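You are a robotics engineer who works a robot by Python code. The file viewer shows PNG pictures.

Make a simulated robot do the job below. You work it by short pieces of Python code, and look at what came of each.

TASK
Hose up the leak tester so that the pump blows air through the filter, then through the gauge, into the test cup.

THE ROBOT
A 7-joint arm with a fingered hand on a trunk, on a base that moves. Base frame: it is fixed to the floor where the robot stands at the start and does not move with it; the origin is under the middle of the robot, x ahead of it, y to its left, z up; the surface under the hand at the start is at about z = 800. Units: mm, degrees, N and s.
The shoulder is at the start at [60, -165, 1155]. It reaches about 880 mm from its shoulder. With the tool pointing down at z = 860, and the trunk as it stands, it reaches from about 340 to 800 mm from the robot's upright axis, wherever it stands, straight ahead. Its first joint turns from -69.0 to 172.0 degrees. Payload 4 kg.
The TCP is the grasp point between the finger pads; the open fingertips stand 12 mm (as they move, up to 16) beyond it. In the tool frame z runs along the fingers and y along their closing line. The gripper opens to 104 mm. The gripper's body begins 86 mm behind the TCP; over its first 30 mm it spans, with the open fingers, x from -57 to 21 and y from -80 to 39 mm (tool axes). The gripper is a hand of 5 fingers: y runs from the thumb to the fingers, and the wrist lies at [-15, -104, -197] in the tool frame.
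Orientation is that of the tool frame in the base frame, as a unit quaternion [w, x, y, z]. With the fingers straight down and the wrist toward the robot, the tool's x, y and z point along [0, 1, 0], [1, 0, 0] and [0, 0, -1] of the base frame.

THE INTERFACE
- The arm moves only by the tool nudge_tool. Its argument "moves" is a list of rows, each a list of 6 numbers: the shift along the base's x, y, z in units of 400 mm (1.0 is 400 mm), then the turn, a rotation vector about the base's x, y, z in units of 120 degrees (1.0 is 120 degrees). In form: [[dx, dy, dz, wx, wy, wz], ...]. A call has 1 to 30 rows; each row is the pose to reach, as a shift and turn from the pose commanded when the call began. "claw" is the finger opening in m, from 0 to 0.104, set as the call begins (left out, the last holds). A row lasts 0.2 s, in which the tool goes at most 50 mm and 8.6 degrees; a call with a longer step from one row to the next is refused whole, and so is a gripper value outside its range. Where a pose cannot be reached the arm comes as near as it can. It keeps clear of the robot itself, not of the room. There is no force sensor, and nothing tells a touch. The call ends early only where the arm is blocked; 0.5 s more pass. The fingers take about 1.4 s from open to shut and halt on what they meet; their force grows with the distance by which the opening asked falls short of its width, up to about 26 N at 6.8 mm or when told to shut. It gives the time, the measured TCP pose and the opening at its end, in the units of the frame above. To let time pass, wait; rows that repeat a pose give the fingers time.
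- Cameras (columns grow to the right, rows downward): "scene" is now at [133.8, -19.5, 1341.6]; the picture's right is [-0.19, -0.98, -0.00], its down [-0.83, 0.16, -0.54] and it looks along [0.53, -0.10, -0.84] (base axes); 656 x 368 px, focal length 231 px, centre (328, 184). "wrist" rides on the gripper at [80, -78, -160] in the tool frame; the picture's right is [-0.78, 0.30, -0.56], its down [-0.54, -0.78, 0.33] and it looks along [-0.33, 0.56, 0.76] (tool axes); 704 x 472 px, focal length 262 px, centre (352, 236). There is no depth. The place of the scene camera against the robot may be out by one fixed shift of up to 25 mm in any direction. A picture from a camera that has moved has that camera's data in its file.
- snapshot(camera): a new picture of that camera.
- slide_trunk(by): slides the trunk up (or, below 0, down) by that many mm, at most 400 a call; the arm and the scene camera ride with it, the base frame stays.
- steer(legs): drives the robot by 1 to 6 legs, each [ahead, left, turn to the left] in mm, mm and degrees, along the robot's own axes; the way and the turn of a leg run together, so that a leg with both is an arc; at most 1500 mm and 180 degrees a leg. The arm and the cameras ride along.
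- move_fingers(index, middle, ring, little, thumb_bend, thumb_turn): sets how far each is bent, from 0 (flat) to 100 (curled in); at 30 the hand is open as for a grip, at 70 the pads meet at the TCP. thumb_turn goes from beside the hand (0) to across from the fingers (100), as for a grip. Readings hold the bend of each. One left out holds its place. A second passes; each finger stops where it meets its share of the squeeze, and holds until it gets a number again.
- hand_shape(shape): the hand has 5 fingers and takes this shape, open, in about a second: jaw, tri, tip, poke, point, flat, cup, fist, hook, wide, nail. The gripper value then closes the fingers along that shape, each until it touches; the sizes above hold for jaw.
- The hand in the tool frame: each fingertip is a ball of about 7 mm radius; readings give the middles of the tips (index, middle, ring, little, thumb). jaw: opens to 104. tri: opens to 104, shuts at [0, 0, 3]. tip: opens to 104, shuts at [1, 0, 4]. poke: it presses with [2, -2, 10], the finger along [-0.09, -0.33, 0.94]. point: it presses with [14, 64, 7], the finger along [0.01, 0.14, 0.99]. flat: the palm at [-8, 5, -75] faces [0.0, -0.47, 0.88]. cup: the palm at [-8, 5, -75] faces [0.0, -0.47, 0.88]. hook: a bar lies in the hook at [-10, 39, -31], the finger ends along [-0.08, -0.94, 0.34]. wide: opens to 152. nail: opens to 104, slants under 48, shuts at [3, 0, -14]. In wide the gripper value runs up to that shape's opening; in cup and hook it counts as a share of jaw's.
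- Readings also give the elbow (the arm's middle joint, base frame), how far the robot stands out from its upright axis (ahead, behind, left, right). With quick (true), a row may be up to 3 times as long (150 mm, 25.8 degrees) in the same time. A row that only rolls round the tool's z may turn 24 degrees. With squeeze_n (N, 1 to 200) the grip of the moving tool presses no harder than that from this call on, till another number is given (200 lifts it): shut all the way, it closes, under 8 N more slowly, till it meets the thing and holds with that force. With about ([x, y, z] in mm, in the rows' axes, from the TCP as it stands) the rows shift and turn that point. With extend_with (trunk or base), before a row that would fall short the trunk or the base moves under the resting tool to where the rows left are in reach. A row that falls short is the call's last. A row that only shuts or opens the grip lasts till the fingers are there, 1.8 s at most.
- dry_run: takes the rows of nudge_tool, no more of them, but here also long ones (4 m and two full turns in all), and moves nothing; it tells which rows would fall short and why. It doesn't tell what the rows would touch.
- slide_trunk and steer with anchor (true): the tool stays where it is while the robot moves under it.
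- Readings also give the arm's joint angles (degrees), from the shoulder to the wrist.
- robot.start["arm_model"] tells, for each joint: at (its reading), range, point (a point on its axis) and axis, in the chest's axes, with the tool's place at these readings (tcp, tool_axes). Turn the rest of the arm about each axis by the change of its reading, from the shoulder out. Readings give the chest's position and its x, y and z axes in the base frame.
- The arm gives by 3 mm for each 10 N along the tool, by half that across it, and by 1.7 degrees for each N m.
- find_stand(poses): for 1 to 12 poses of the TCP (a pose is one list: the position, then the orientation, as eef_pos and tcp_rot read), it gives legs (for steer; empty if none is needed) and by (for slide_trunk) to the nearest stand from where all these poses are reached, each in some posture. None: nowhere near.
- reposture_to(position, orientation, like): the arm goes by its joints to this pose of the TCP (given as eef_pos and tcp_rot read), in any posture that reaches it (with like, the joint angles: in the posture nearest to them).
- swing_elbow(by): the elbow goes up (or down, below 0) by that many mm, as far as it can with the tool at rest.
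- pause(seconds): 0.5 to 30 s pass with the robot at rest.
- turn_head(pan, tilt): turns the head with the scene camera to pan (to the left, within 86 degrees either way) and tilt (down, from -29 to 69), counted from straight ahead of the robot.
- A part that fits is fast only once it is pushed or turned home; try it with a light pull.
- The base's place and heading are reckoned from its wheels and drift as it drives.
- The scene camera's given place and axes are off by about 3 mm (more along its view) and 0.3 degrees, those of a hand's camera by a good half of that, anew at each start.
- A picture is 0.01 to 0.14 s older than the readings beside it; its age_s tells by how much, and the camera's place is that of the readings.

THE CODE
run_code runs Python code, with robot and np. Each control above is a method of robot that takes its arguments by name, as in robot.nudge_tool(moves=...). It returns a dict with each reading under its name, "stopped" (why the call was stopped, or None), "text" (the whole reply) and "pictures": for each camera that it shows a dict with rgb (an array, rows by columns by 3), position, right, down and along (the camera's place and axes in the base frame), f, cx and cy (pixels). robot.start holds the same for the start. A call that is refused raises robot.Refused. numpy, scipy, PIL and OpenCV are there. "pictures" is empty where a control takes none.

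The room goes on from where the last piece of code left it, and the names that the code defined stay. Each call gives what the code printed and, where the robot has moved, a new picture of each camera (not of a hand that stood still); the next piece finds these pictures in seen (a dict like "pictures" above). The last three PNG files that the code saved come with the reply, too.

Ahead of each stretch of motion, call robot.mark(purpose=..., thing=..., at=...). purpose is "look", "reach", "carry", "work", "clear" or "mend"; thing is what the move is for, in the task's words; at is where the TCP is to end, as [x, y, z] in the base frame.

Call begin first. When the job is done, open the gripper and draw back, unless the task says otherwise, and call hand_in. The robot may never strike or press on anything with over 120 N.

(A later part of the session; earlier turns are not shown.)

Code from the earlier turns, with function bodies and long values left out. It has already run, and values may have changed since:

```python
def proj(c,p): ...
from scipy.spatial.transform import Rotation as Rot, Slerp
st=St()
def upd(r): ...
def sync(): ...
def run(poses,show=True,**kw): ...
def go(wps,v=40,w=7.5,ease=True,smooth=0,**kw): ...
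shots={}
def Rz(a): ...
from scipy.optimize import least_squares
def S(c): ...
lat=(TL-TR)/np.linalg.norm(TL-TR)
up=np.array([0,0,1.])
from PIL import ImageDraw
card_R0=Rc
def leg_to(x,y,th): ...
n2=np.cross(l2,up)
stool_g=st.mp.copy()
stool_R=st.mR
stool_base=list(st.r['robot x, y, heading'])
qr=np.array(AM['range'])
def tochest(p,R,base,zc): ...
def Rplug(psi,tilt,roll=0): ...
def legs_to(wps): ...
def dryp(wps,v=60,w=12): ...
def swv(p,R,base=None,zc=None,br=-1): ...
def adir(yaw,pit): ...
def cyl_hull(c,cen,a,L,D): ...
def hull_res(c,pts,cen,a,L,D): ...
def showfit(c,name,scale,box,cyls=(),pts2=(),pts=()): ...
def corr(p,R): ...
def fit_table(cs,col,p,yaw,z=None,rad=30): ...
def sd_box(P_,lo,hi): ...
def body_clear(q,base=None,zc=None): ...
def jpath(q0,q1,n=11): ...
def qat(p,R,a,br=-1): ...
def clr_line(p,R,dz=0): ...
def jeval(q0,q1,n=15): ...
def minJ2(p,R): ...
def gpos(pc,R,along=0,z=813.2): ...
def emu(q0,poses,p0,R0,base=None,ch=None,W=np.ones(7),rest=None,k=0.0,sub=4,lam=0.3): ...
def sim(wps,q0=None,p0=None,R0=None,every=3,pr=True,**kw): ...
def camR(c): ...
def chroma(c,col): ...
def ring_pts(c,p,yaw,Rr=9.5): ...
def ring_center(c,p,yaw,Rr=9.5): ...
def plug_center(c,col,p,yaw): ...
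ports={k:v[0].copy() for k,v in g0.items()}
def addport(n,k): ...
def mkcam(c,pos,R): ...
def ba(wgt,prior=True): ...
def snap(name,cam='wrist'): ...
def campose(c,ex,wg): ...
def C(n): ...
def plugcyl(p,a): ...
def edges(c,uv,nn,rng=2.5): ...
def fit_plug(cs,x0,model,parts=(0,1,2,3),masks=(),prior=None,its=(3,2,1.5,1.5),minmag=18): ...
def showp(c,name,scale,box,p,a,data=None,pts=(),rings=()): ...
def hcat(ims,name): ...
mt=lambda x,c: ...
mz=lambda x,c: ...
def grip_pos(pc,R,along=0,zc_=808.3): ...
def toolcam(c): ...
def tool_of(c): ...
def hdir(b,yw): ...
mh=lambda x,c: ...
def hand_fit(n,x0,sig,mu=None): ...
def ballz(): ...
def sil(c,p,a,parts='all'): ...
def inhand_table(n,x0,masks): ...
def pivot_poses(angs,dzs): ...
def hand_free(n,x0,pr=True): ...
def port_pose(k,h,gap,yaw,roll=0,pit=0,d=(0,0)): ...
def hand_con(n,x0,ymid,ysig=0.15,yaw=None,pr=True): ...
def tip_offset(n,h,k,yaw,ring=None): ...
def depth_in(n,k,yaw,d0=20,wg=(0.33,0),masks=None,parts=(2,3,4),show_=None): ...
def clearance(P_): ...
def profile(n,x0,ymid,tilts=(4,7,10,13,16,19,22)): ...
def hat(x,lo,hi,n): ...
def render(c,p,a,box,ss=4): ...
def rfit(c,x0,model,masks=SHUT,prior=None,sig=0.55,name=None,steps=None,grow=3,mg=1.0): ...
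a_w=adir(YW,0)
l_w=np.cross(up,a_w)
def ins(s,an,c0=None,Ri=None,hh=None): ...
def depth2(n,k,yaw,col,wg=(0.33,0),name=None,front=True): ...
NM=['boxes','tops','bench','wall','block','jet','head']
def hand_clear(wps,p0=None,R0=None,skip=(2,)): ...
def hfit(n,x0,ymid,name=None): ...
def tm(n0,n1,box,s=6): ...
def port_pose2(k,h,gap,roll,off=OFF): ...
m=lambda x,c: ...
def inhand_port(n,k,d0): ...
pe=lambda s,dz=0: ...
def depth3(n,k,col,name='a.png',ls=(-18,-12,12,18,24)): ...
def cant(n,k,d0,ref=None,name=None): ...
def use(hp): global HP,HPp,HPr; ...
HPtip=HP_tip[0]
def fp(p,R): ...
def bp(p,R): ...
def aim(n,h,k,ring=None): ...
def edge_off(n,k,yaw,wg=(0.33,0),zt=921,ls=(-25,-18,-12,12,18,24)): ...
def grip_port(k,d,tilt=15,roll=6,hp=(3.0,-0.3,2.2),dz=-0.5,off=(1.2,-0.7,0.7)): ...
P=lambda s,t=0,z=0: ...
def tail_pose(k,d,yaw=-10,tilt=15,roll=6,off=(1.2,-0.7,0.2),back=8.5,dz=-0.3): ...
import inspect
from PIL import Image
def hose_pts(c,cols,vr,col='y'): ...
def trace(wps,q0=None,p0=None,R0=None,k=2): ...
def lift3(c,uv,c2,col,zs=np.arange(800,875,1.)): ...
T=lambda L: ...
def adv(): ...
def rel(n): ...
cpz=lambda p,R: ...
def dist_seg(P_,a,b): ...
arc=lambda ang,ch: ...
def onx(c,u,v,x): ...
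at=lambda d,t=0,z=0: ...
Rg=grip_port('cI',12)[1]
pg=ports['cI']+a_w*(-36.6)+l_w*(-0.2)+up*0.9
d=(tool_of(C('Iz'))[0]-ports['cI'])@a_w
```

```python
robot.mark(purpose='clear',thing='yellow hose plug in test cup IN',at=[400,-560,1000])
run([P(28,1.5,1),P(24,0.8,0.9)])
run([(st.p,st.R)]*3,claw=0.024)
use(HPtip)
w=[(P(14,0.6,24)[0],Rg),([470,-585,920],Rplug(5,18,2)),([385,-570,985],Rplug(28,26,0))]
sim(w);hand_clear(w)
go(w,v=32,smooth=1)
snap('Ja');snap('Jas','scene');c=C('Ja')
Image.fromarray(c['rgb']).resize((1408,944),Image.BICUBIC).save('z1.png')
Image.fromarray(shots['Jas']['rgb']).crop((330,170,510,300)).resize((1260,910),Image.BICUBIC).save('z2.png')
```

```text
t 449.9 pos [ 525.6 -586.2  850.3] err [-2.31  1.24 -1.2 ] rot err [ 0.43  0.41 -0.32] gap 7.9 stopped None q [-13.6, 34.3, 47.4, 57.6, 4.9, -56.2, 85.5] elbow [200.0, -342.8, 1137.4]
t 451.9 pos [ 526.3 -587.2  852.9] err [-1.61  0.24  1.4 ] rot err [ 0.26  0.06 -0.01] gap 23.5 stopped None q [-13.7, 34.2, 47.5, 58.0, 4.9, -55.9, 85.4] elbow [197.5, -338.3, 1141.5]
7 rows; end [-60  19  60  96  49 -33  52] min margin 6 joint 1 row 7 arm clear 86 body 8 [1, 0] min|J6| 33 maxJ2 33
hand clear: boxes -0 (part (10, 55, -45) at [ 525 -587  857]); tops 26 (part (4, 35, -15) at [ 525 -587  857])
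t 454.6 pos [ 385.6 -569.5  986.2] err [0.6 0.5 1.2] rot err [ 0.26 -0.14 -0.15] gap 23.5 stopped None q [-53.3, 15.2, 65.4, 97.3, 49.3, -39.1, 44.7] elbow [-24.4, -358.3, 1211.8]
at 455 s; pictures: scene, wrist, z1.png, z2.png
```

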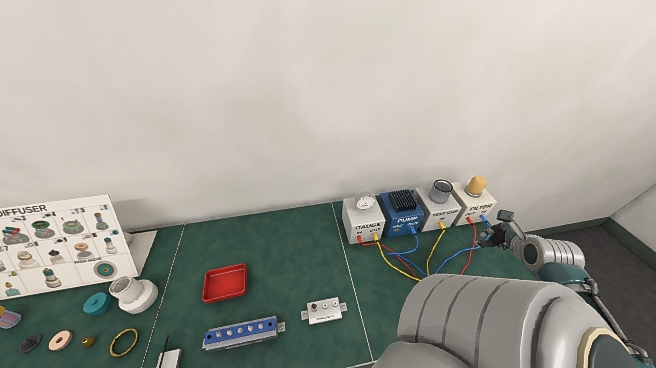

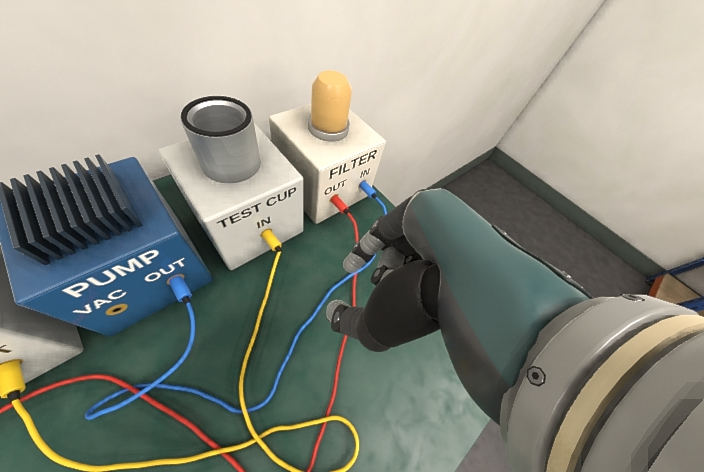

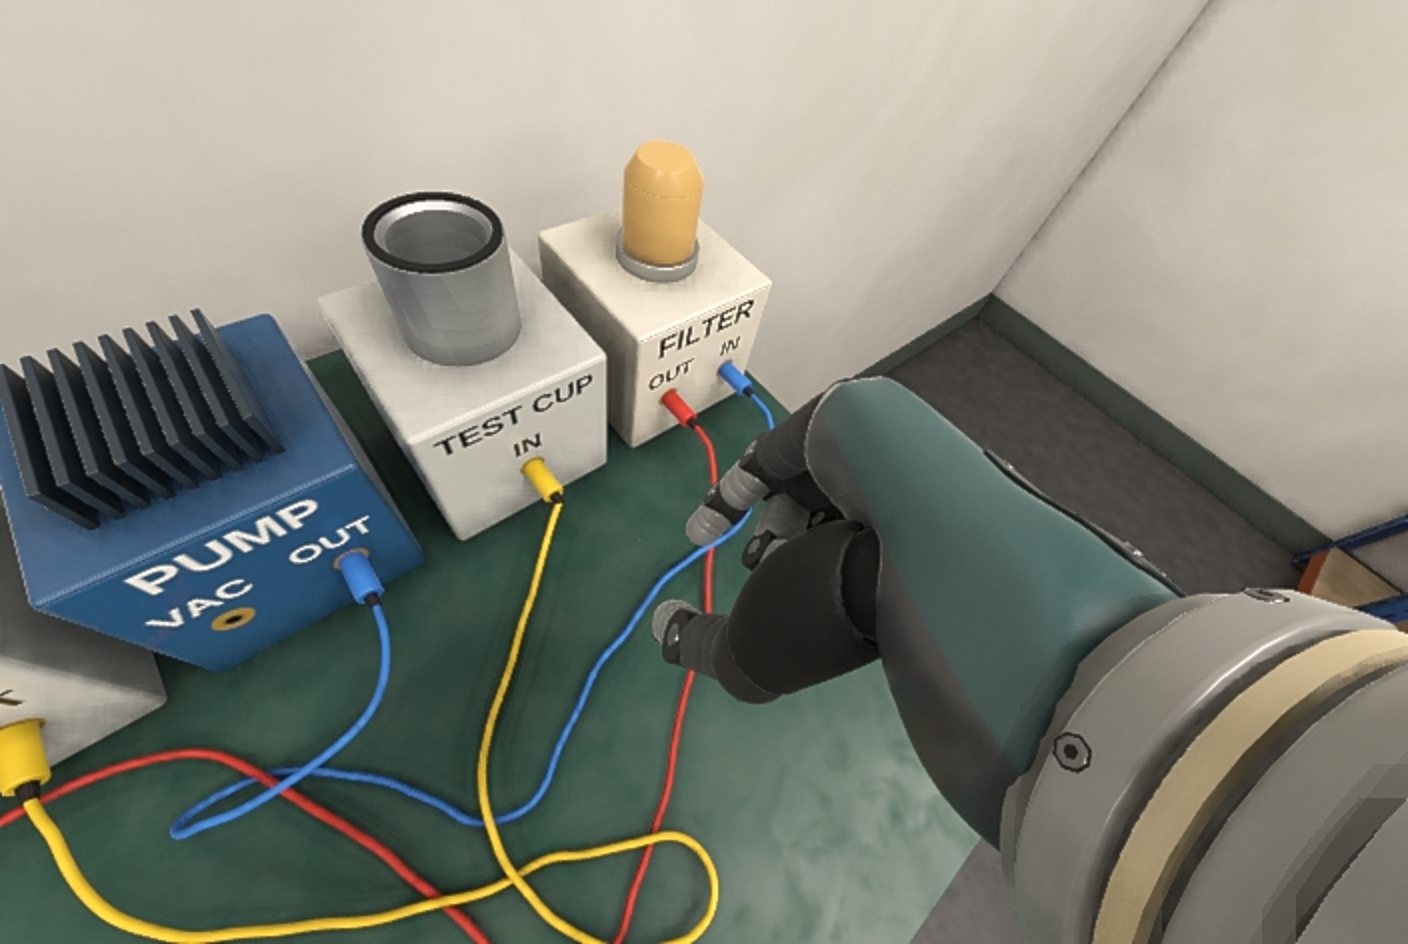

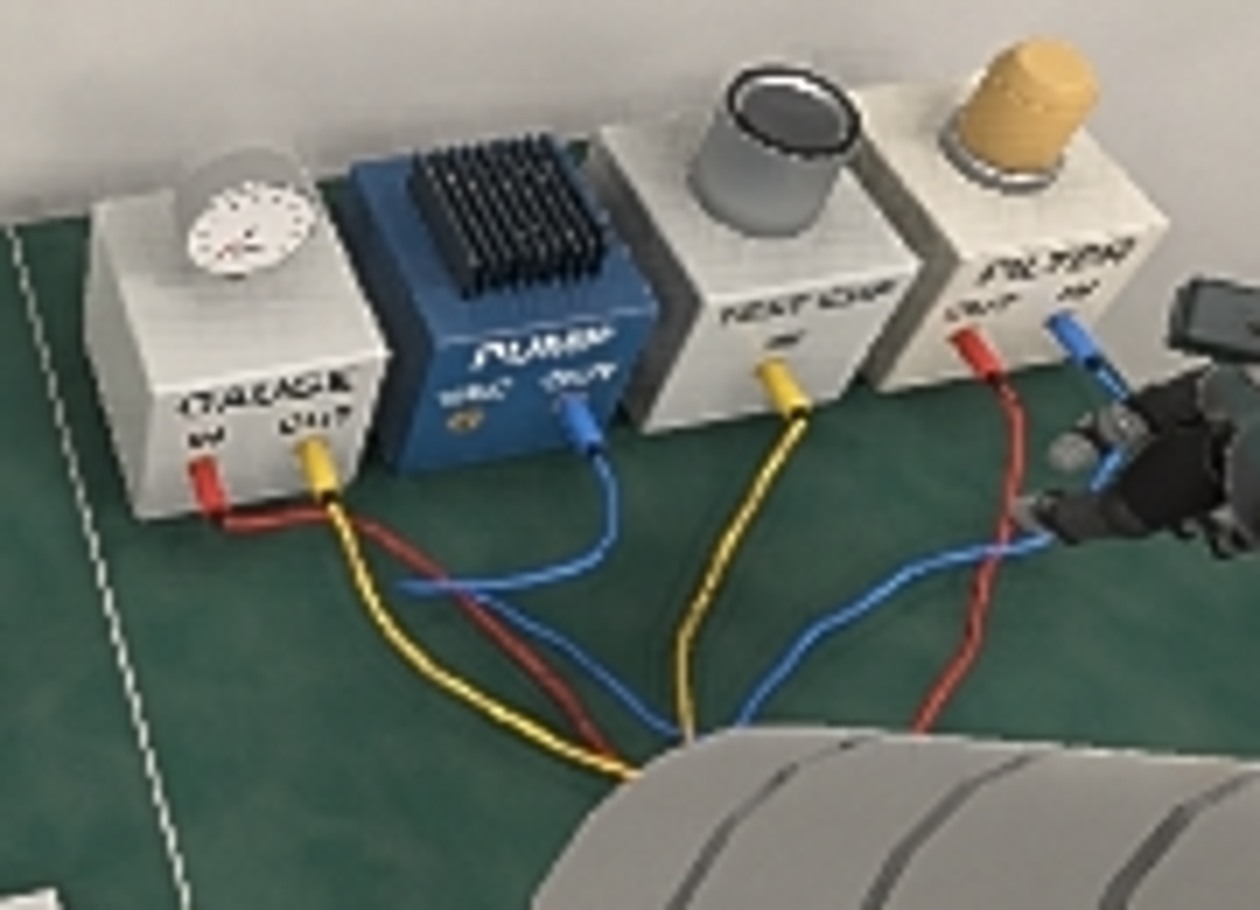

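```python
c=C('Ja')
ims=[]
for k in('gO','pO','cI','fO','fI'):
    u,v=proj(c,ports[k]-a_w*12).astype(int);u=max(u,30)
    ims.append(showp(c,None,5,(u-28,v-28,u+28,v+28),ports[k]-a_w*14,a_w))
hcat(ims,'z1.png')
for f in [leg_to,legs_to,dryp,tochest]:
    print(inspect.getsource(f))
for nme in ['card_g0','card_R0','stool_g','stool_R','n2','l2','lat','stool_base']:
    v=globals()[nme];print(nme, np.round(v.as_matrix(),3).tolist() if hasattr(v,'as_matrix') else np.round(v,3))
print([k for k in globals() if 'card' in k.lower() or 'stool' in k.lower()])
print(list(shots.keys())[:60])
```

```text
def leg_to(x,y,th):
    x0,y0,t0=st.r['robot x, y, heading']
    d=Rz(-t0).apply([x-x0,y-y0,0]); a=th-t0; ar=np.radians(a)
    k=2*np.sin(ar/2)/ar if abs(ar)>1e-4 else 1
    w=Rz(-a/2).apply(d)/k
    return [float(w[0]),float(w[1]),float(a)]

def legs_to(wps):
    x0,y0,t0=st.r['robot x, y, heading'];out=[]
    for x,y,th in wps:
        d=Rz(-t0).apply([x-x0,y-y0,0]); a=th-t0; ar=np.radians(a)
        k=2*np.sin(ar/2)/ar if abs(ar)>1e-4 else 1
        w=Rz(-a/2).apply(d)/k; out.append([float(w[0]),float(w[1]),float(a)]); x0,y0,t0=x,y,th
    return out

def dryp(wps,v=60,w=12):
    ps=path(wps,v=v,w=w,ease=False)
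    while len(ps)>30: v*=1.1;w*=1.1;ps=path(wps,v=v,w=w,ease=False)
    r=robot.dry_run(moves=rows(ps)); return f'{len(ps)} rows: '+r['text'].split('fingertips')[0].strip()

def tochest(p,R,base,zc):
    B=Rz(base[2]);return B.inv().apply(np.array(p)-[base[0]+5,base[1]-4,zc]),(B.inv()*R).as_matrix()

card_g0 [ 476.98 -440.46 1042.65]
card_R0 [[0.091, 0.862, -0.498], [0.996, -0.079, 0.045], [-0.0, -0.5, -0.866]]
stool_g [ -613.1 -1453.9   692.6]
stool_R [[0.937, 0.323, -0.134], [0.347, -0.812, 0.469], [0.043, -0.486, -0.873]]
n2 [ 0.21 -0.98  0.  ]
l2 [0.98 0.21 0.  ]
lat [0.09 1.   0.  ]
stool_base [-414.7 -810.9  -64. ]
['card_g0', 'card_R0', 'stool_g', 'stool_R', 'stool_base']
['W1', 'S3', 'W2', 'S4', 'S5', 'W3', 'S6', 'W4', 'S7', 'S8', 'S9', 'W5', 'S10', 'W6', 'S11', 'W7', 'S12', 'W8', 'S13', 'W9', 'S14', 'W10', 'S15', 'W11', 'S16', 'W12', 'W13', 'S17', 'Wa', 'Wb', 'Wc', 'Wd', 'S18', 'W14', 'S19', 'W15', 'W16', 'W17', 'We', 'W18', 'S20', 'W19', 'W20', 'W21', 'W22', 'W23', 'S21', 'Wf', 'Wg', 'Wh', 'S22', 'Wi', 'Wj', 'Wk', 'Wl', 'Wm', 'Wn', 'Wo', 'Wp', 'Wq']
at 455 s; pictures: z1.png
```

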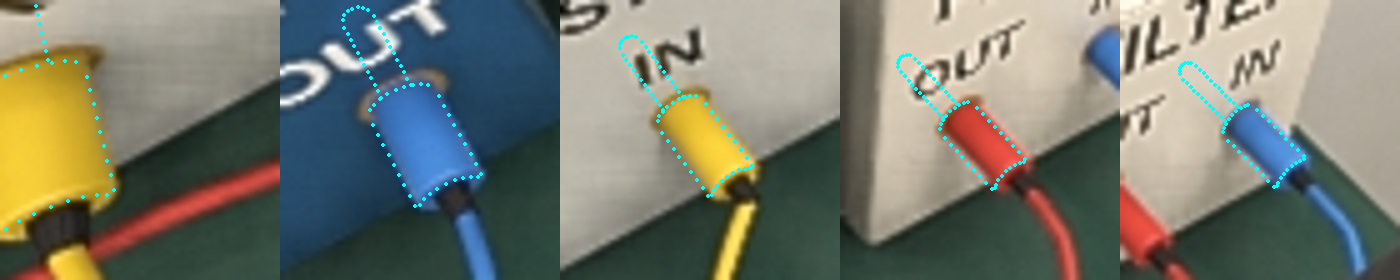

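```python
def sheet(names,name,w=470):
    ims=[]
    for n in names:
        s=shots[n] if isinstance(n,str) else n
        im=Image.fromarray(np.asarray(s['rgb']).astype('uint8'));im=im.resize((w,int(im.height*w/im.width)),Image.LANCZOS)
        ImageDraw.Draw(im).text((4,4),str(n if isinstance(n,str) else 'start')+' '+str(np.round(s['position']).astype(int)),fill=(255,0,255));ims.append(im)
    H=max(i.height for i in ims);o=Image.new('RGB',(w*3,H*((len(ims)+2)//3)))
    for i,im in enumerate(ims): o.paste(im,((i%3)*w,(i//3)*H))
    o.save(name)
sheet([robot.start['pictures']['scene'],'W1','S3','W2','S4','S5','W3','S6','W4','S7','S8','S9'],'z1.png')
sheet(['W5','S10','W6','S11','W7','S12','W8','S13','W9','S14','W10','S15'],'z2.png')
sheet(['W11','S16','W12','W13','S17','Wa'],'z3.png')
```

```text
at 455 s; pictures: z1.png, z2.png, z3.png
```

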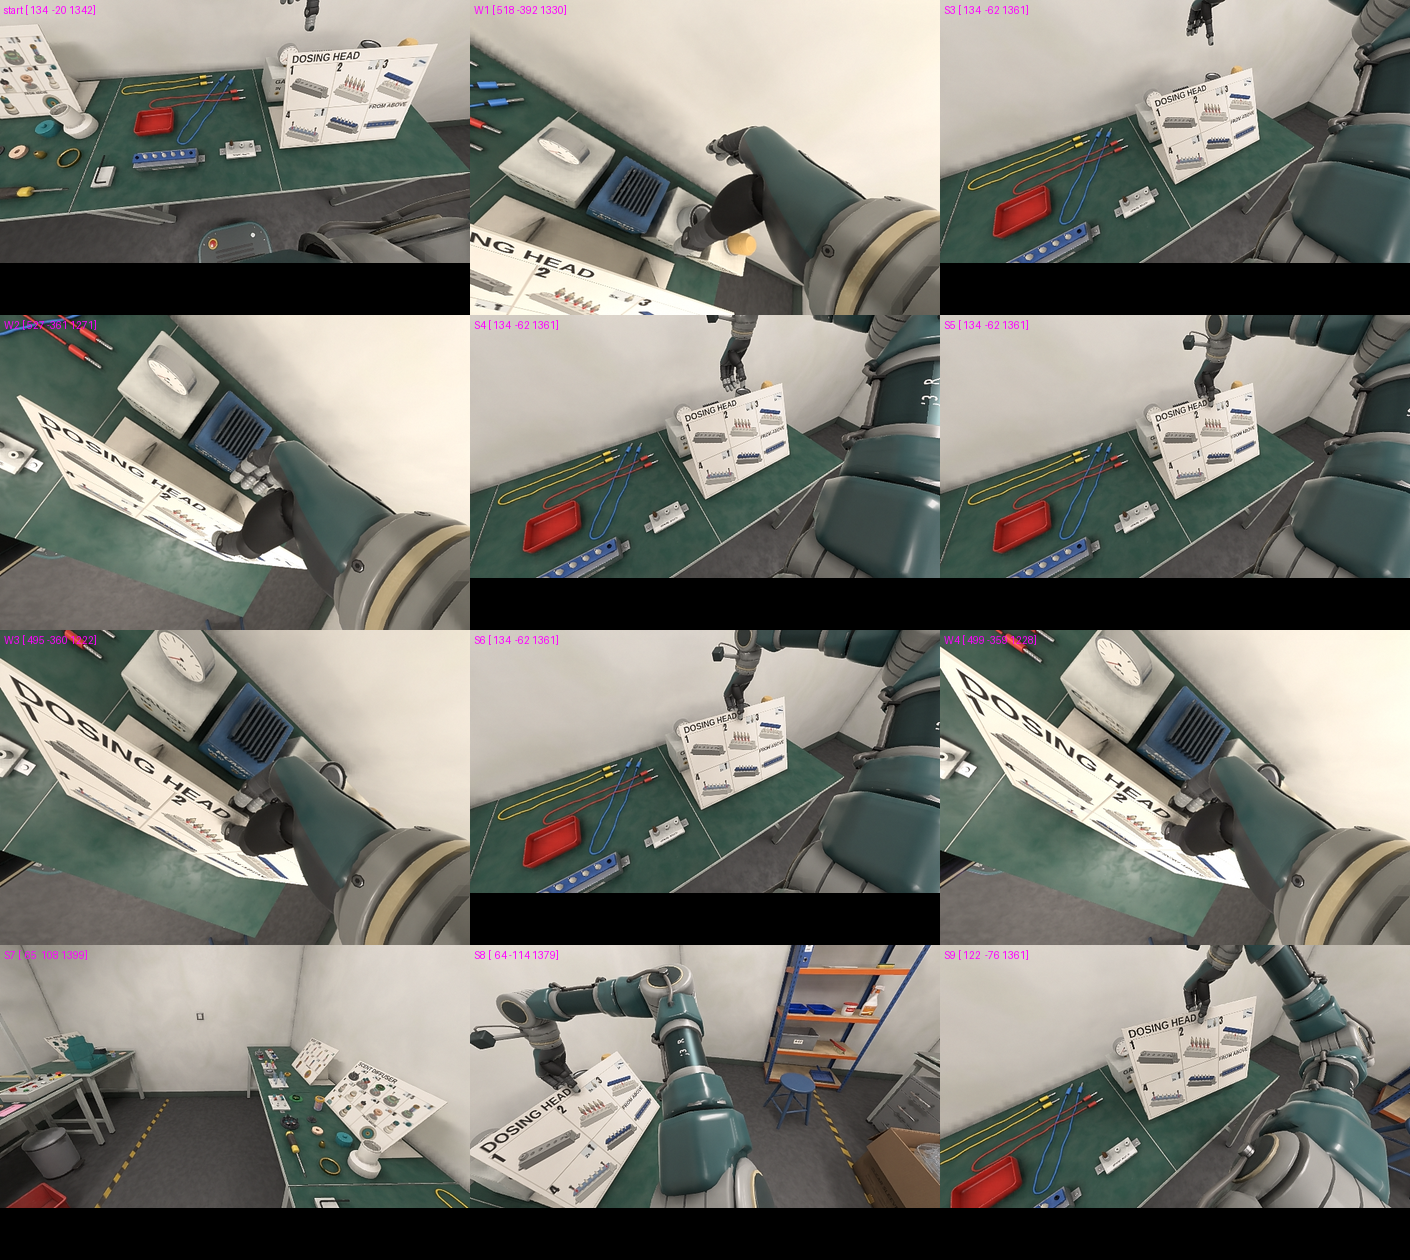

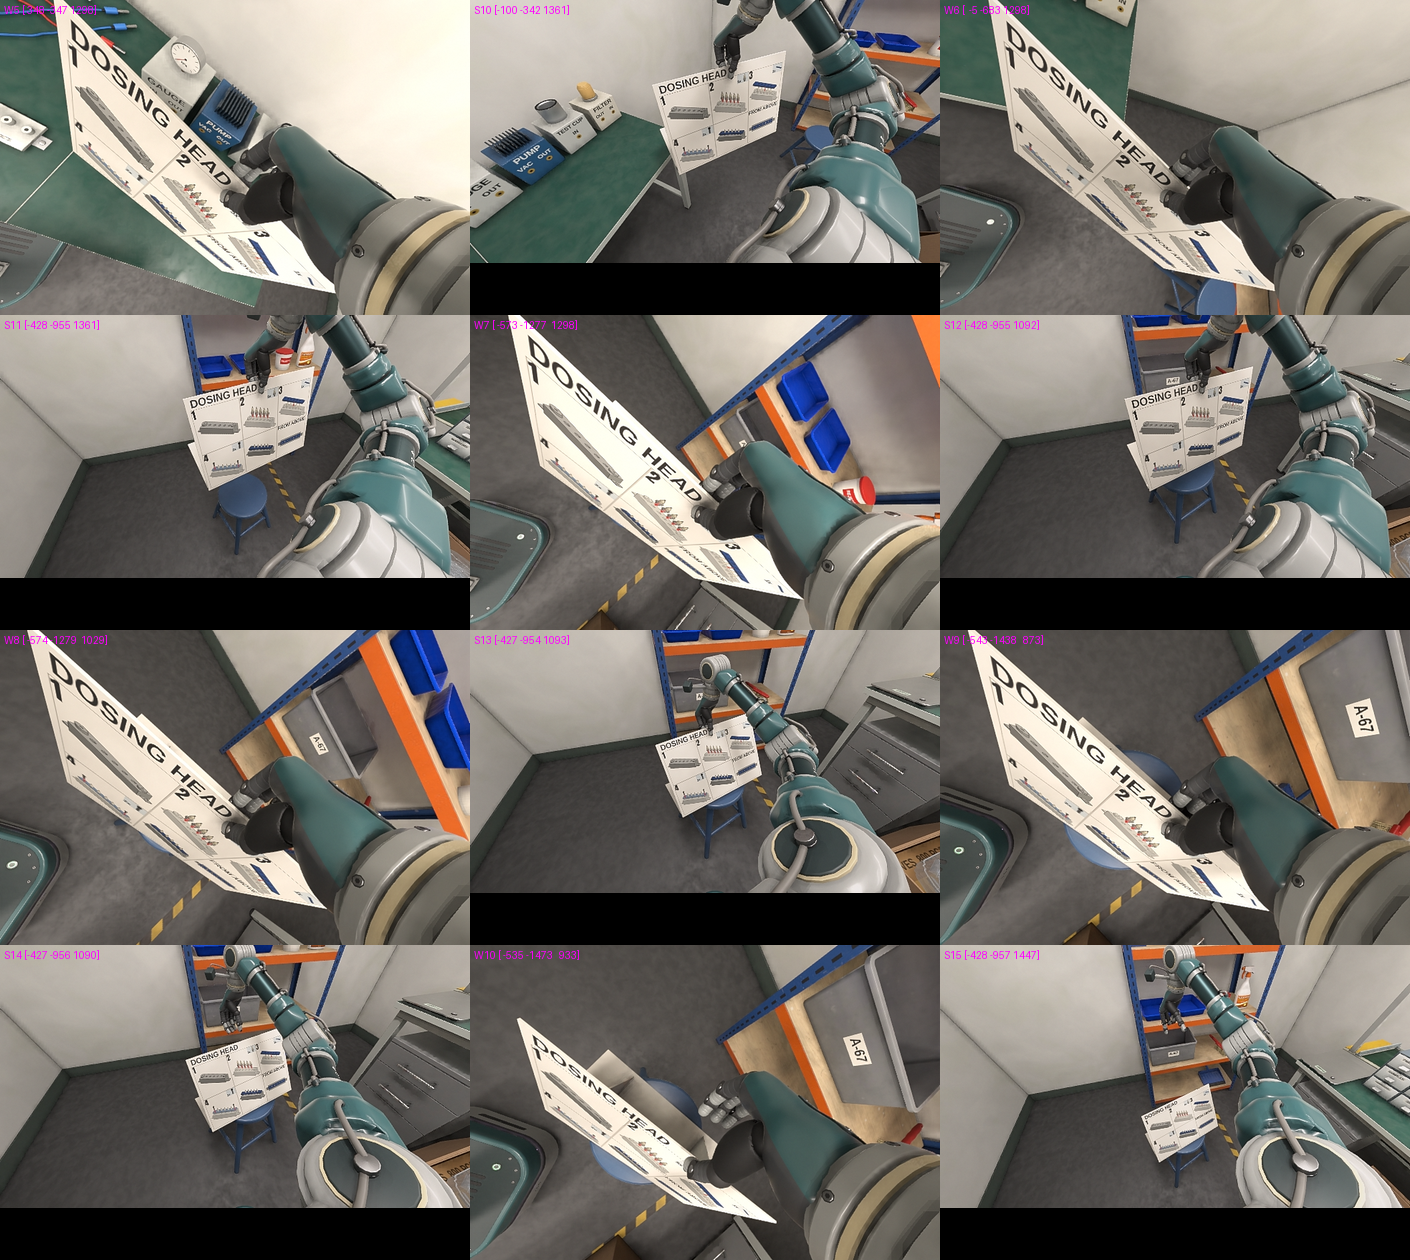

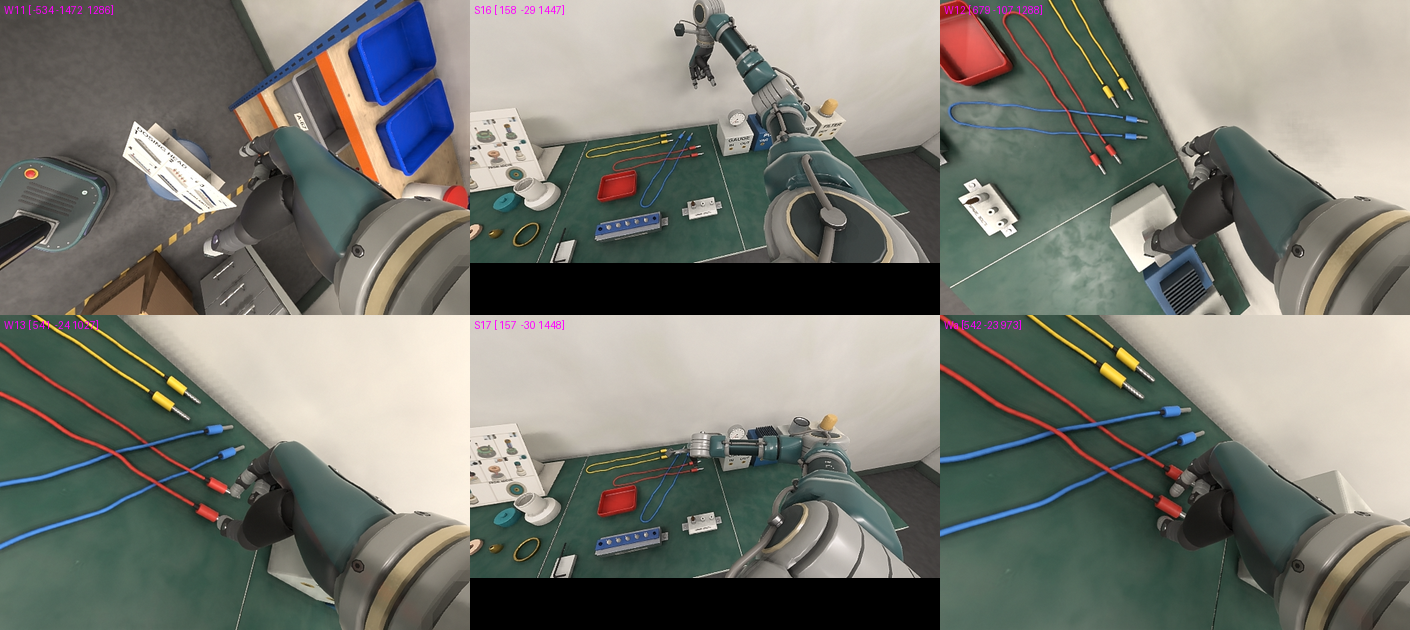

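```python
bx,by,bh=st.r['robot x, y, heading'];ch=st.r['chest position'][2]
for n in('W3','W4','W5','W7','W8','W9','W10','W11','W12'):
    s=shots[n];print(n,[k for k in s.keys() if k not in('rgb','position','right','down','along','f','cx','cy')],np.round(s['position']))
zt=stool_R.apply([0,0,1])
pre=stool_g-zt*0+np.array([0,0,70])+n2*8
T=Rz(bh-stool_base[2])
pre_here=np.r_[bx,by,0]+T.apply(pre-np.r_[stool_base[:2],0]);pre_here[2]=pre[2]-885+ch
R_here=T*stool_R;print(pre_here,np.round(R_here.as_matrix(),2))
print(clr_line(pre_here,R_here))
o=swv(pre_here,R_here);print(np.round(np.c_[o[0],o[1]][::max(1,len(o[0])//14)]).astype(int))
sl=Slerp([0,1],Rot.concatenate([st.R,R_here]))
w=[([420,-540,1100],sl([0.2])[0]),([560,-380,1230],sl([0.6])[0]),(pre_here,R_here)]
sim(w);hand_clear(w);trace(w,k=2)
```

```text
W3 ['age_s', 'tp', 'tR', 'tips'] [ 495. -360. 1222.]
W4 ['age_s', 'tp', 'tR', 'tips'] [ 499. -359. 1228.]
W5 ['age_s', 'tp', 'tR', 'tips'] [ 348. -347. 1298.]
W7 ['age_s', 'tp', 'tR', 'tips'] [ -573. -1277.  1298.]
W8 ['age_s', 'tp', 'tR', 'tips'] [ -574. -1279.  1029.]
W9 ['age_s', 'tp', 'tR', 'tips'] [ -543. -1438.   873.]
W10 ['age_s', 'tp', 'tR', 'tips'] [ -535. -1473.   933.]
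W11 ['age_s', 'tp', 'tR', 'tips'] [ -534. -1472.  1286.]
W12 ['age_s', 'tp', 'tR', 'tips'] [ 679. -107. 1288.]
[ 672.73 -179.15 1286.2 ] [[-0.4   0.79 -0.46]
 [ 0.91  0.37 -0.16]
 [ 0.04 -0.49 -0.87]]
 -45:m-9/c65 -30:m-13/c65 -15:m-17/c64 0:m-18/c64 15:m-14/c64 30:m-10/c64 45:m-1/c64 60:m6/c64 75:m17/c64
[[-175  141   22  149   73 -167  -58  -37]
 [-151  132   11  132   73 -141  -64  -52]
 [-127  120    3  114   73 -119  -76  -62]
 [-103  106    0   95   73  -99  -90  -67]
 [ -79   93    1   75   73  -80 -104  -67]
 [ -55   80    7   57   73  -59 -118  -61]
 [ -31   69   16   39   73  -33 -128  -49]
 [  -7   62   28   22   73   -2 -133  -30]
 [  17   58   41    5   73   30 -129  -11]
 [  41   59   55  -16   73   56 -119    2]
 [  65   75   67  -49   73   77 -105    8]
 [  89  113   70 -104   73   97  -91    8]
 [ 113  140   62 -150   73  116  -77    4]
 [ 137  148   49 -175   73  138  -65   -5]
 [ 161  147   35  166   73  164  -58  -20]]
17 rows; end [-66 110  74  73  97 -90   9] min margin 0 joint 1 row 4 arm clear 63 body 46 [8, 3] min|J6| 41 maxJ2 110
hand clear: wall 42 (part (-35, 30, -60) at [ 673 -179 1286])
[ 391 -565 1004] [-56  17  66  98  52 -41  43]
[ 413 -546 1074] [-65  25  71 104  62 -49  39]
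[ 448 -508 1126] [-66  32  76 108  66 -60  35]
[ 491 -459 1166] [-66  43  79 109  70 -70  33]
[ 534 -410 1205] [-66  56  82 106  74 -78  30]
[ 574 -355 1236] [-66  69  82 101  79 -84  27]
[ 610 -291 1255] [-66  83  80  94  85 -87  23]
[ 646 -226 1273] [-66  98  77  84  92 -89  16]
[ 673 -179 1286] [-66 110  74  73  97 -90   9]
at 455 s; pictures: none, as the robot has not moved
```

```python
def margins(prel,Rrel):
    "prel: robot frame, z against the chest"
    o=swv(np.array(prel,float)+[5,-4,1000],Rrel,base=(0,0,0),zc=1000)
    if o is None or not len(o[0]): return 'out'
    s,Q,E=o;t=''
    for a in (15,30,45,60,75):
        i=np.abs(s-a).argmin();t+=f' {a}:m{np.minimum(Q[i]-qr[:,0],qr[:,1]-Q[i]).min():.0f}{np.round(Q[i]).astype(int).tolist()}'
    return t
Rrel=Rz(-stool_base[2])*stool_R;prel=Rz(-stool_base[2]).apply(stool_g-np.r_[stool_base[:2],0]);print(prel)
for dz in (-192,-280,-350,-420):
    print(dz,margins([prel[0],prel[1],dz],Rrel))
print('bench');
for dz in (-250,-365):
    print(dz,margins([452,-440,dz],card_R0))
Rhang=Rot.from_rotvec(lat*np.radians(-19))*card_R0;print(np.round(Rhang.apply([0,0,1]),2))
for P_ in ([330,-430,-250],[400,-440,-330]): print(P_,margins(P_,Rhang))
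```

```text
[ 490.95 -460.19  692.6 ]
-192  15:m-10[47, 36, 14, 77, 22, -125, -16] 30:m-4[45, 47, 1, 77, 42, -119, -5] 45:m2[46, 54, -9, 77, 54, -113, 0] 60:m12[53, 65, -29, 77, 70, -103, 6] 75:m19[65, 70, -50, 77, 79, -96, 8]
-280  15:m-0[37, 34, 17, 76, 22, -115, -17] 30:m6[35, 44, 4, 76, 40, -109, -7] 45:m11[35, 51, -5, 76, 51, -104, -1] 60:m21[39, 62, -24, 76, 66, -94, 4] 75:m28[49, 68, -42, 76, 75, -87, 7]
-350  15:m9[31, 32, 17, 72, 23, -106, -18] 30:m13[29, 39, 9, 72, 34, -102, -12] 45:m20[29, 49, -6, 72, 49, -95, -3] 60:m26[31, 56, -18, 72, 59, -89, 1] 75:m36[41, 65, -41, 72, 73, -79, 5]
-420  15:m18[29, 28, 20, 65, 18, -97, -22] 30:m23[26, 37, 7, 65, 34, -92, -13] 45:m27[26, 43, -4, 65, 44, -88, -8] 60:m35[29, 52, -21, 65, 58, -80, -2] 75:m41[34, 58, -35, 65, 67, -74, 1]
bench
-250  15:m-9[32, 35, 18, 89, 25, -124, -13] 30:m-4[30, 43, 11, 89, 38, -119, -5] 45:m5[28, 55, -1, 89, 54, -110, 5] 60:m13[30, 63, -11, 89, 64, -102, 10] 75:m25[44, 74, -37, 89, 77, -90, 14]
-365  15:m5[23, 28, 22, 84, 19, -110, -19] 30:m11[19, 39, 10, 84, 35, -104, -7] 45:m16[18, 47, 2, 84, 45, -99, -1] 60:m26[20, 58, -13, 84, 59, -89, 7] 75:m34[25, 66, -27, 84, 67, -81, 11]
[-0.19  0.02 -0.98]
[330, -430, -250]  15:m-7[7, 27, 47, 124, 37, -122, -17] 30:m4[-7, 37, 45, 124, 50, -111, -4] 45:m13[-16, 45, 45, 124, 57, -102, 2] 60:m20[-34, 55, 50, 124, 66, -88, 10] 75:m16[-50, 61, 57, 124, 70, -78, 14]
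[400, -440, -330]  15:m11[6, 25, 37, 109, 30, -104, -19] 30:m17[0, 33, 33, 109, 39, -98, -10] 45:m27[-9, 45, 28, 109, 49, -88, 0] 60:m35[-16, 53, 25, 109, 55, -80, 7] 75:m35[-28, 66, 25, 109, 62, -67, 15]
at 455 s; pictures: none, as the robot has not moved
```

```python
pre_here[2]=ch-280
o=swv(pre_here,R_here);i=np.abs(o[0]-52).argmin();qT=o[1][i];print(np.round(qT))
q0=np.array(st.r['joint angles'],float)
for t in np.linspace(0,1,11):
    q=q0+(qT-q0)*t;m,k,p=body_clear(q);print(round(t,1),np.round(p),round(m),NM[k[1]])
w=[([430,-470,1060],Rplug(35,22,0)),([560,-270,1110],Rplug(55,15,8)),([640,-200,1125],Rplug(88,6,18)),(pre_here,R_here)]
sim(w);hand_clear(w);trace(w,k=2)
```

```text
[  37.   54.  -12.   75.   56. -101.    1.]
0.0 [ 386. -567.  991.] 147 boxes
0.1 [ 444. -486.  945.] 83 boxes
0.2 [ 496. -403.  923.] 27 boxes
0.3 [ 539. -327.  919.] -6 boxes
0.4 [ 574. -262.  930.] -11 boxes
0.5 [ 601. -211.  950.] -24 tops
0.6 [ 622. -175.  978.] 7 tops
0.7 [ 639. -156. 1010.] 53 tops
0.8 [ 653. -152. 1046.] 75 wall
0.9 [ 664. -161. 1085.] 59 wall
1.0 [ 671. -182. 1128.] 48 wall
20 rows; end [ 41  60 -25  75  65 -94   5] min margin 13 joint 1 row 2 arm clear 62 body 46 [8, 3] min|J6| 42 maxJ2 80
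hand clear: wall 42 (part (-35, 30, -60) at [ 673 -179 1129])
[ 392 -554  997] [-53  15  65 100  47 -42  47]
[ 419 -495 1041] [-53  16  65 113  40 -52  54]
[ 454 -434 1069] [-51  22  62 121  37 -63  59]
[ 495 -370 1085] [-47  31  56 124  36 -72  64]
[ 536 -306 1101] [-40  43  48 123  38 -80  68]
[ 573 -259 1112] [-32  55  39 118  45 -82  67]
[ 605 -231 1118] [-24  67  28 109  56 -78  58]
[ 635 -205 1124] [  2  80  -4  98  70 -71  47]
[ 654 -191 1126] [ 25  69 -17  88  68 -84  26]
[ 669 -181 1128] [ 39  62 -24  77  66 -93   8]
at 455 s; pictures: none, as the robot has not moved
```

```python
w=[([430,-470,1060],Rplug(33,22,0)),([555,-260,1105],Rplug(45,16,6)),([640,-185,1122],Rplug(80,7,17)),(pre_here,R_here)]
sim(w);print(dryp(w))
robot.mark(purpose='reach',thing='DOSING HEAD card on the stool',at=list(np.round(stool_g)))
r=robot.hand_shape(shape='jaw');upd(r)
go(w,smooth=1.5,claw=0.06,squeeze_n=200)
print(st.r['stands out'])
```

```text
21 rows; end [ 39  58 -19  75  61 -97   3] min margin 13 joint 1 row 1 arm clear 62 body 46 [8, 3] min|J6| 42 maxJ2 65
13 rows: every row is in reach
t 460.9 pos [ 672.7 -177.8 1128.9] err [-0.03  1.35  0.3 ] rot err [ 0.09 -0.12  0.1 ] gap 60.4 stopped None q [38.4, 57.8, -18.1, 77.2, 60.9, -98.2, 4.2] elbow [398.4, -321.0, 1271.0]
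[579.0, 240.0, 240.0, 536.0]
at 461 s; pictures: scene, wrist
```

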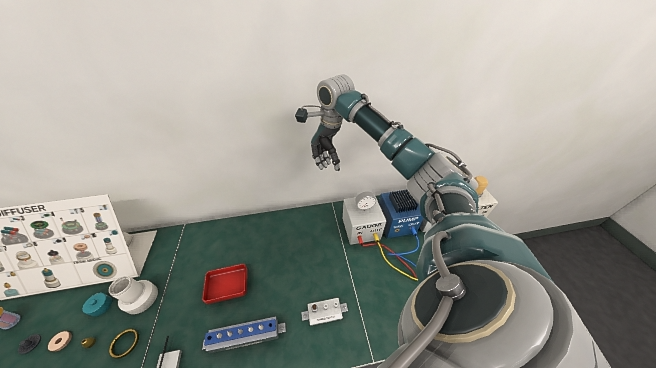

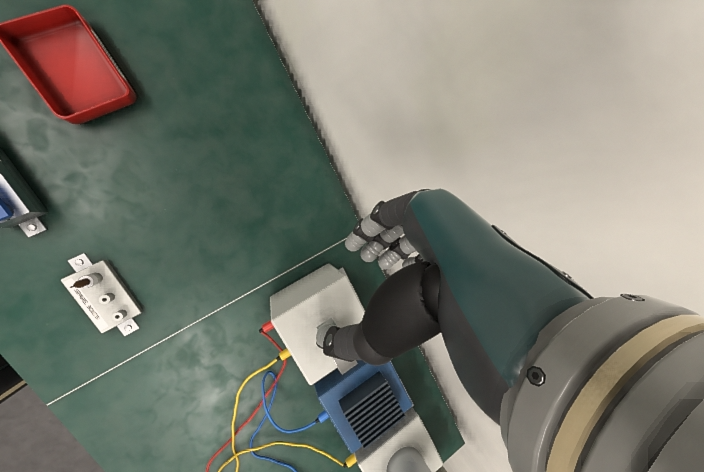

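```python
def drive_sim(legs,n=12):
    x,y,th=st.r['robot x, y, heading'];out=[]
    for a,l,t in legs:
        for i in range(n):
            th2=th+t/n;d=Rz((th+th2)/2).apply([a/n,l/n,0]);x+=d[0];y+=d[1];th=th2;out.append((x,y,th))
    return out
legs=legs_to([(-190,-480,-20),tuple(stool_base)]);print(np.round(legs))
b0=st.r['robot x, y, heading'];Ph=Rz(-b0[2]).apply(st.mp+st.mR.apply(np.array([[0,74,-40],[-58,74,-40],[-15,-104,-197],[-15,-30,-250]]))-[b0[0],b0[1],0])
mw=1e9;ml=1e9
for x,y,th in drive_sim(legs):
    W=Rz(th).apply(Ph)+[x,y,0];mw=min(mw,(833+0.093*W[:,1]-W[:,0]).min())
    for L in((196,-750),(298,383)):
        q=np.abs(Rz(-th).apply([L[0]-x,L[1]-y,0])[:2])-240;ml=min(ml,np.linalg.norm(np.maximum(q,0)))
print('wall',mw,'legs',ml)
assert mw>45 and ml>80
r=robot.steer(legs=legs);upd(r);sync();print(r['robot x, y, heading'],r['stopped'],st.p)
snap('Jb');snap('Jbs','scene')
```

```text
[[-246. -455.  -49.]
 [  56. -406.  -44.]]
wall 47.97221591041057 legs 133.6635903284878
[-407.5, -809.2, -61.6] None [ -574.7 -1466.9  1129.7]
at 468 s; pictures: scene, wrist
```

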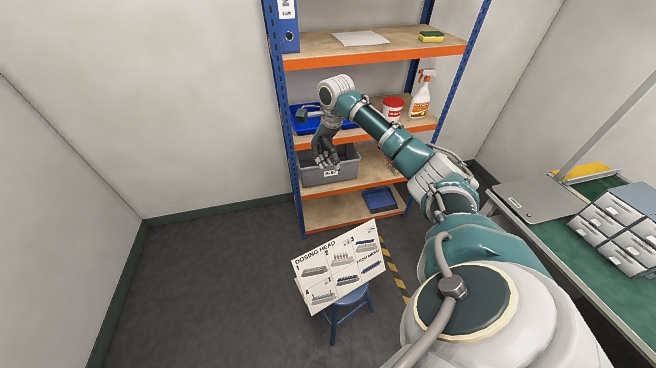

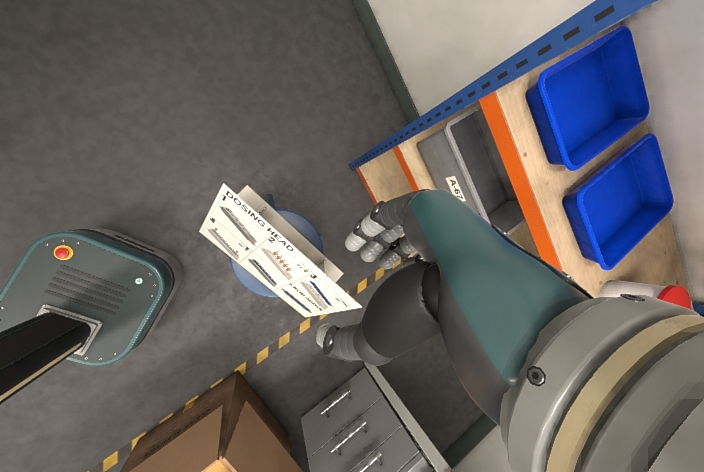

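```python
def zoomg(s,box,sc,step=10):
    im=Image.fromarray(np.asarray(s['rgb']).astype('uint8')).crop(box);im=im.resize((im.width*sc,im.height*sc),Image.BICUBIC);d=ImageDraw.Draw(im)
    for u in range(int(np.ceil(box[0]/step)*step),box[2],step):
        d.line([((u-box[0])*sc,0),((u-box[0])*sc,6)],fill=(255,0,255))
        if u%(2*step)==0:d.text(((u-box[0])*sc+2,6),str(u),fill=(255,0,255))
    for v in range(int(np.ceil(box[1]/step)*step),box[3],step):
        d.line([(0,(v-box[1])*sc),(6,(v-box[1])*sc)],fill=(255,0,255))
        if v%(2*step)==0:d.text((8,(v-box[1])*sc-4),str(v),fill=(255,0,255))
    return im
zoomg(shots['Jb'],(190,175,370,325),6).save('z1.png');zoomg(shots['Jbs'],(280,210,400,325),8).save('z2.png')
```

```text
at 468 s; pictures: z1.png, z2.png
```

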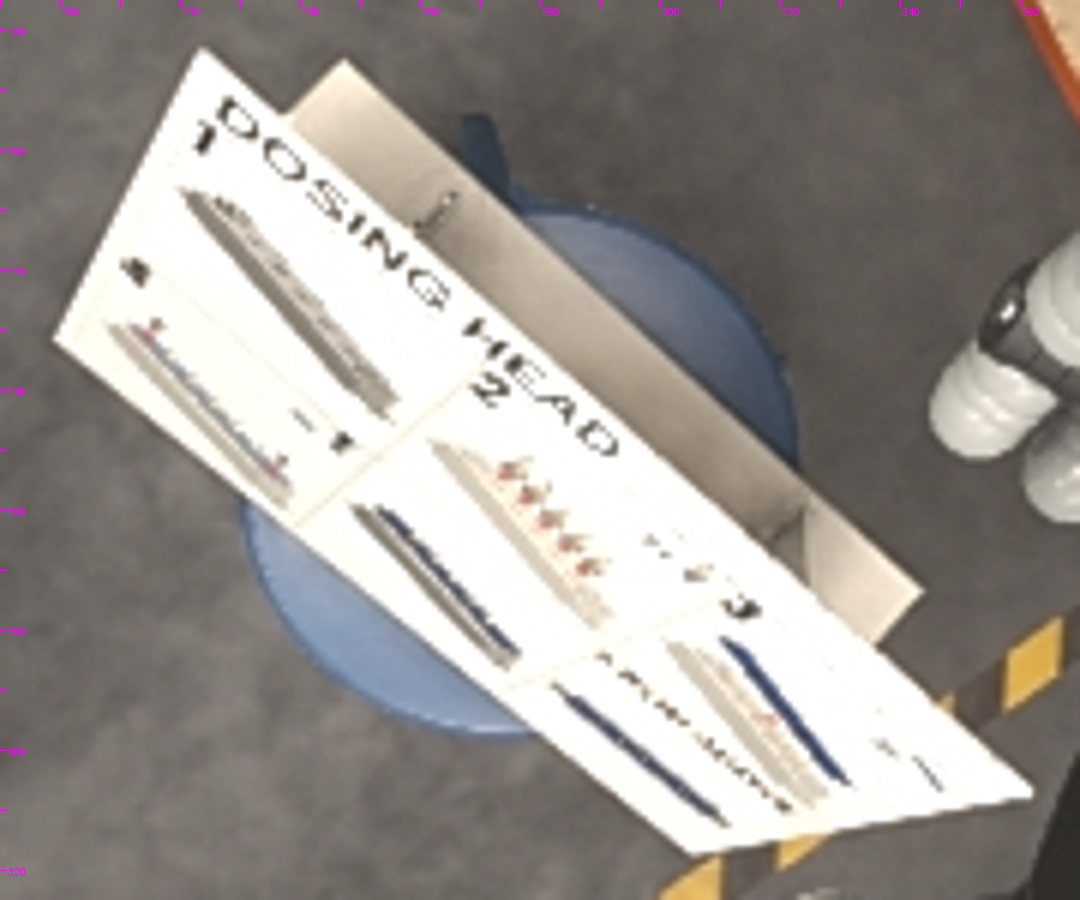

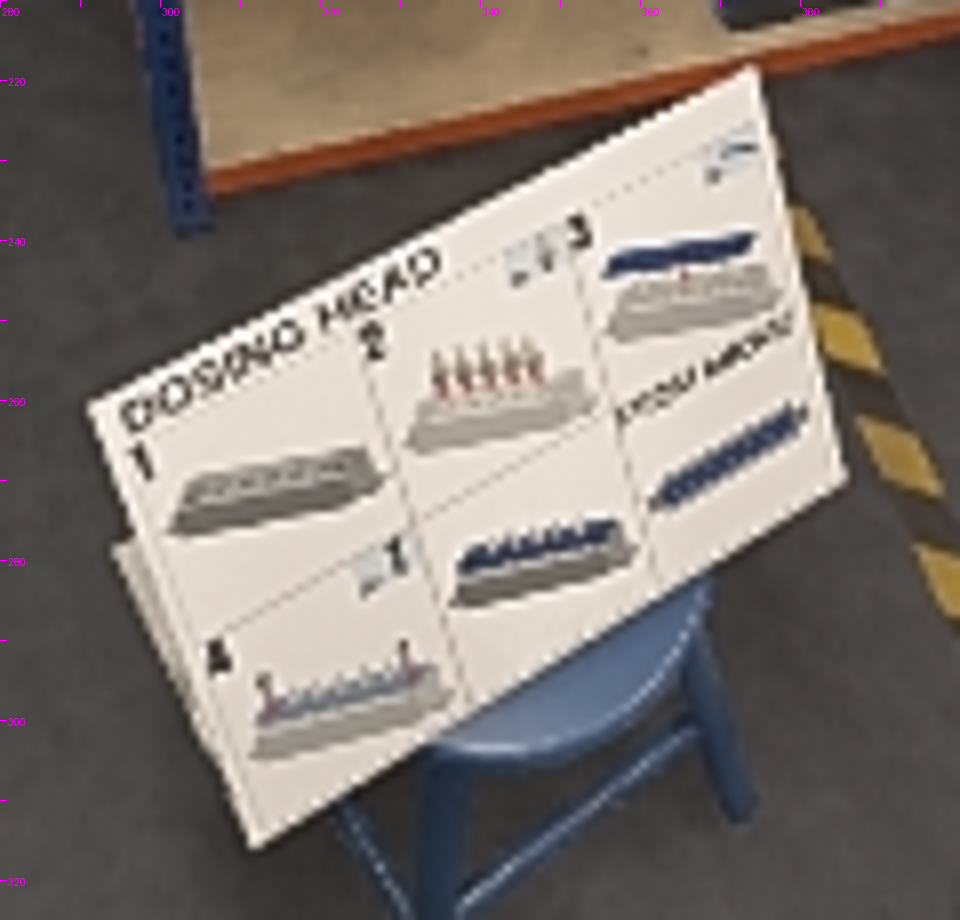

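```python
CW,CH,CF=420.,300.,190.
CM={'bl':[0,CW/2,0],'br':[0,-CW/2,0],'tl':[CH*.5,CW/2,CH*.866],'tr':[CH*.5,-CW/2,CH*.866],'fl':[CF,CW/2,0],'fr':[CF,-CW/2,0]}
def card_R(x): return Rot.from_euler('ZYX',x[3:6],degrees=True)
def card_pt(x,p): return np.array(x[:3])+card_R(x).apply(CM[p] if isinstance(p,str) else p)
def card_fit(obs,x0,prior=None):
    def res(x):
        r=[(proj(c,card_pt(x,k))-uv) for c,k,uv in obs]
        return np.concatenate(r+([prior(x)] if prior else []))
    f=least_squares(res,x0);print('card',np.round(f.x,1),'res',np.round(f.fun,1));return f.x
def zz(box,sc,d): return {k:np.array([box[0]+u/sc,box[1]+v/sc]) for k,(u,v) in d.items()}
ow=[(C('Jb'),k,uv) for k,uv in zz((190,175),6,{'tl':(201,46),'tr':(1036,795),'br':(692,855),'bl':(52,340),'fl':(345,58),'fr':(925,593)}).items()]
os_=[(S(shots['Jbs']),k,uv) for k,uv in zz((280,210),8,{'tl':(86,405),'tr':(755,63),'br':(850,481),'bl':(254,852),'fl':(110,548)}).items()]
x0=[-640,-1320,450,-77,0,0]
card_fit(ow,x0);card_fit(os_,x0);xc=card_fit(ow+os_,x0)
g=card_pt(xc,[(CH-25)*.5,0,(CH-25)*.866]);print(g,stool_g)
# the same model on the start picture
s0=robot.start['pictures']['scene'];zoomg(s0,(380,50,620,215),5).save('z1.png')
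```

```text
card [ -636.2 -1318.3   459.3   -77.2     0.1    -0.1] res [ 0.   0.1  0.1 -0.   0.4  0.1  0.3 -0.6 -0.6  0.2 -0.3  0.3]
card [ -639.1 -1310.8   462.4   -77.      0.4    -0.3] res [-0.  -0.   0.2 -0.  -0.1 -0.2 -0.3 -0.2  0.2  0.4]
card [ -637.6 -1316.9   455.7   -77.1     0.3    -0.3] res [-0.   0.7 -0.6 -0.3  0.3  0.4  0.5  0.  -0.7  1.  -0.6  0.6 -0.5 -0.6 -0.7 -0.  -1.1 -0.5 -0.9 -1.2 -0.1 -0.3]
[ -605.39 -1451.97   693.03] [ -613.1 -1453.9   692.6]
at 468 s; pictures: z1.png
```

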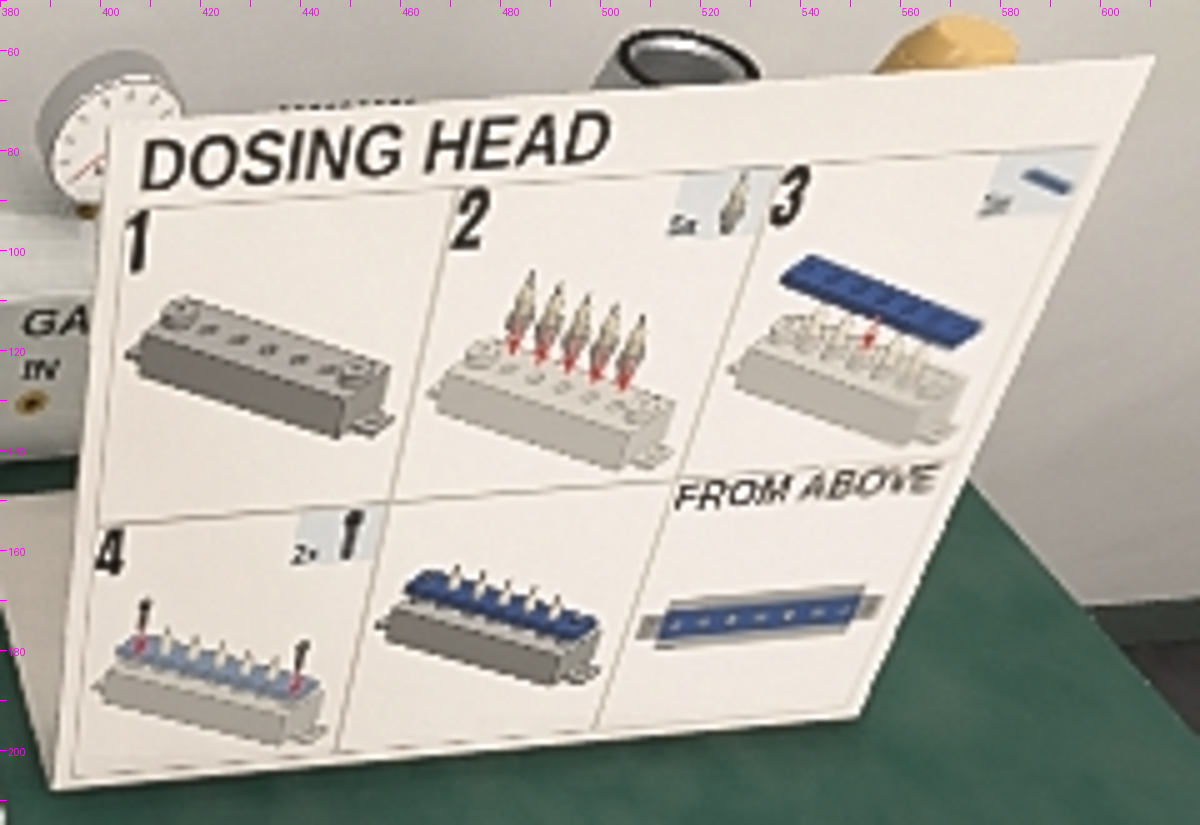

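```python
o0=[(S(s0),k,uv) for k,uv in zz((380,50),5,{'tl':(107,122),'tr':(1157,56),'br':(859,716),'bl':(52,791)}).items()]
xorig=card_fit(o0,[340,-428,803,-5,0,0],prior=lambda x:np.array([(x[2]-803)*.3,x[4],x[5]]))
r=robot.slide_trunk(by=-350);upd(r);sync();print(st.p,r['chest position'],r['stopped'])
snap('Jc');snap('Jcs','scene')
def showcard(c,x,name,sc=2):
    im=Image.fromarray(np.asarray(c['rgb']).astype('uint8'));im=im.resize((im.width*sc,im.height*sc),Image.BICUBIC);d=ImageDraw.Draw(im)
    for k in CM:
        u,v=proj(c,card_pt(x,k))*sc;d.ellipse([u-5,v-5,u+5,v+5],outline=(255,0,255))
    if name: im.save(name)
    return im
showcard(C('Jc'),xc,'z1.png')
```

```text
card [ 340.8 -427.   804.4   -5.3    0.1   -0.3] res [ 0.2  0.3 -0.  -0.1 -0.2  0.2  0.  -0.2  0.4  0.1 -0.3]
[ -575.3 -1466.3   781. ] [-414.5, -815.0, 1059.2] None
at 473 s; pictures: scene, wrist, z1.png
```

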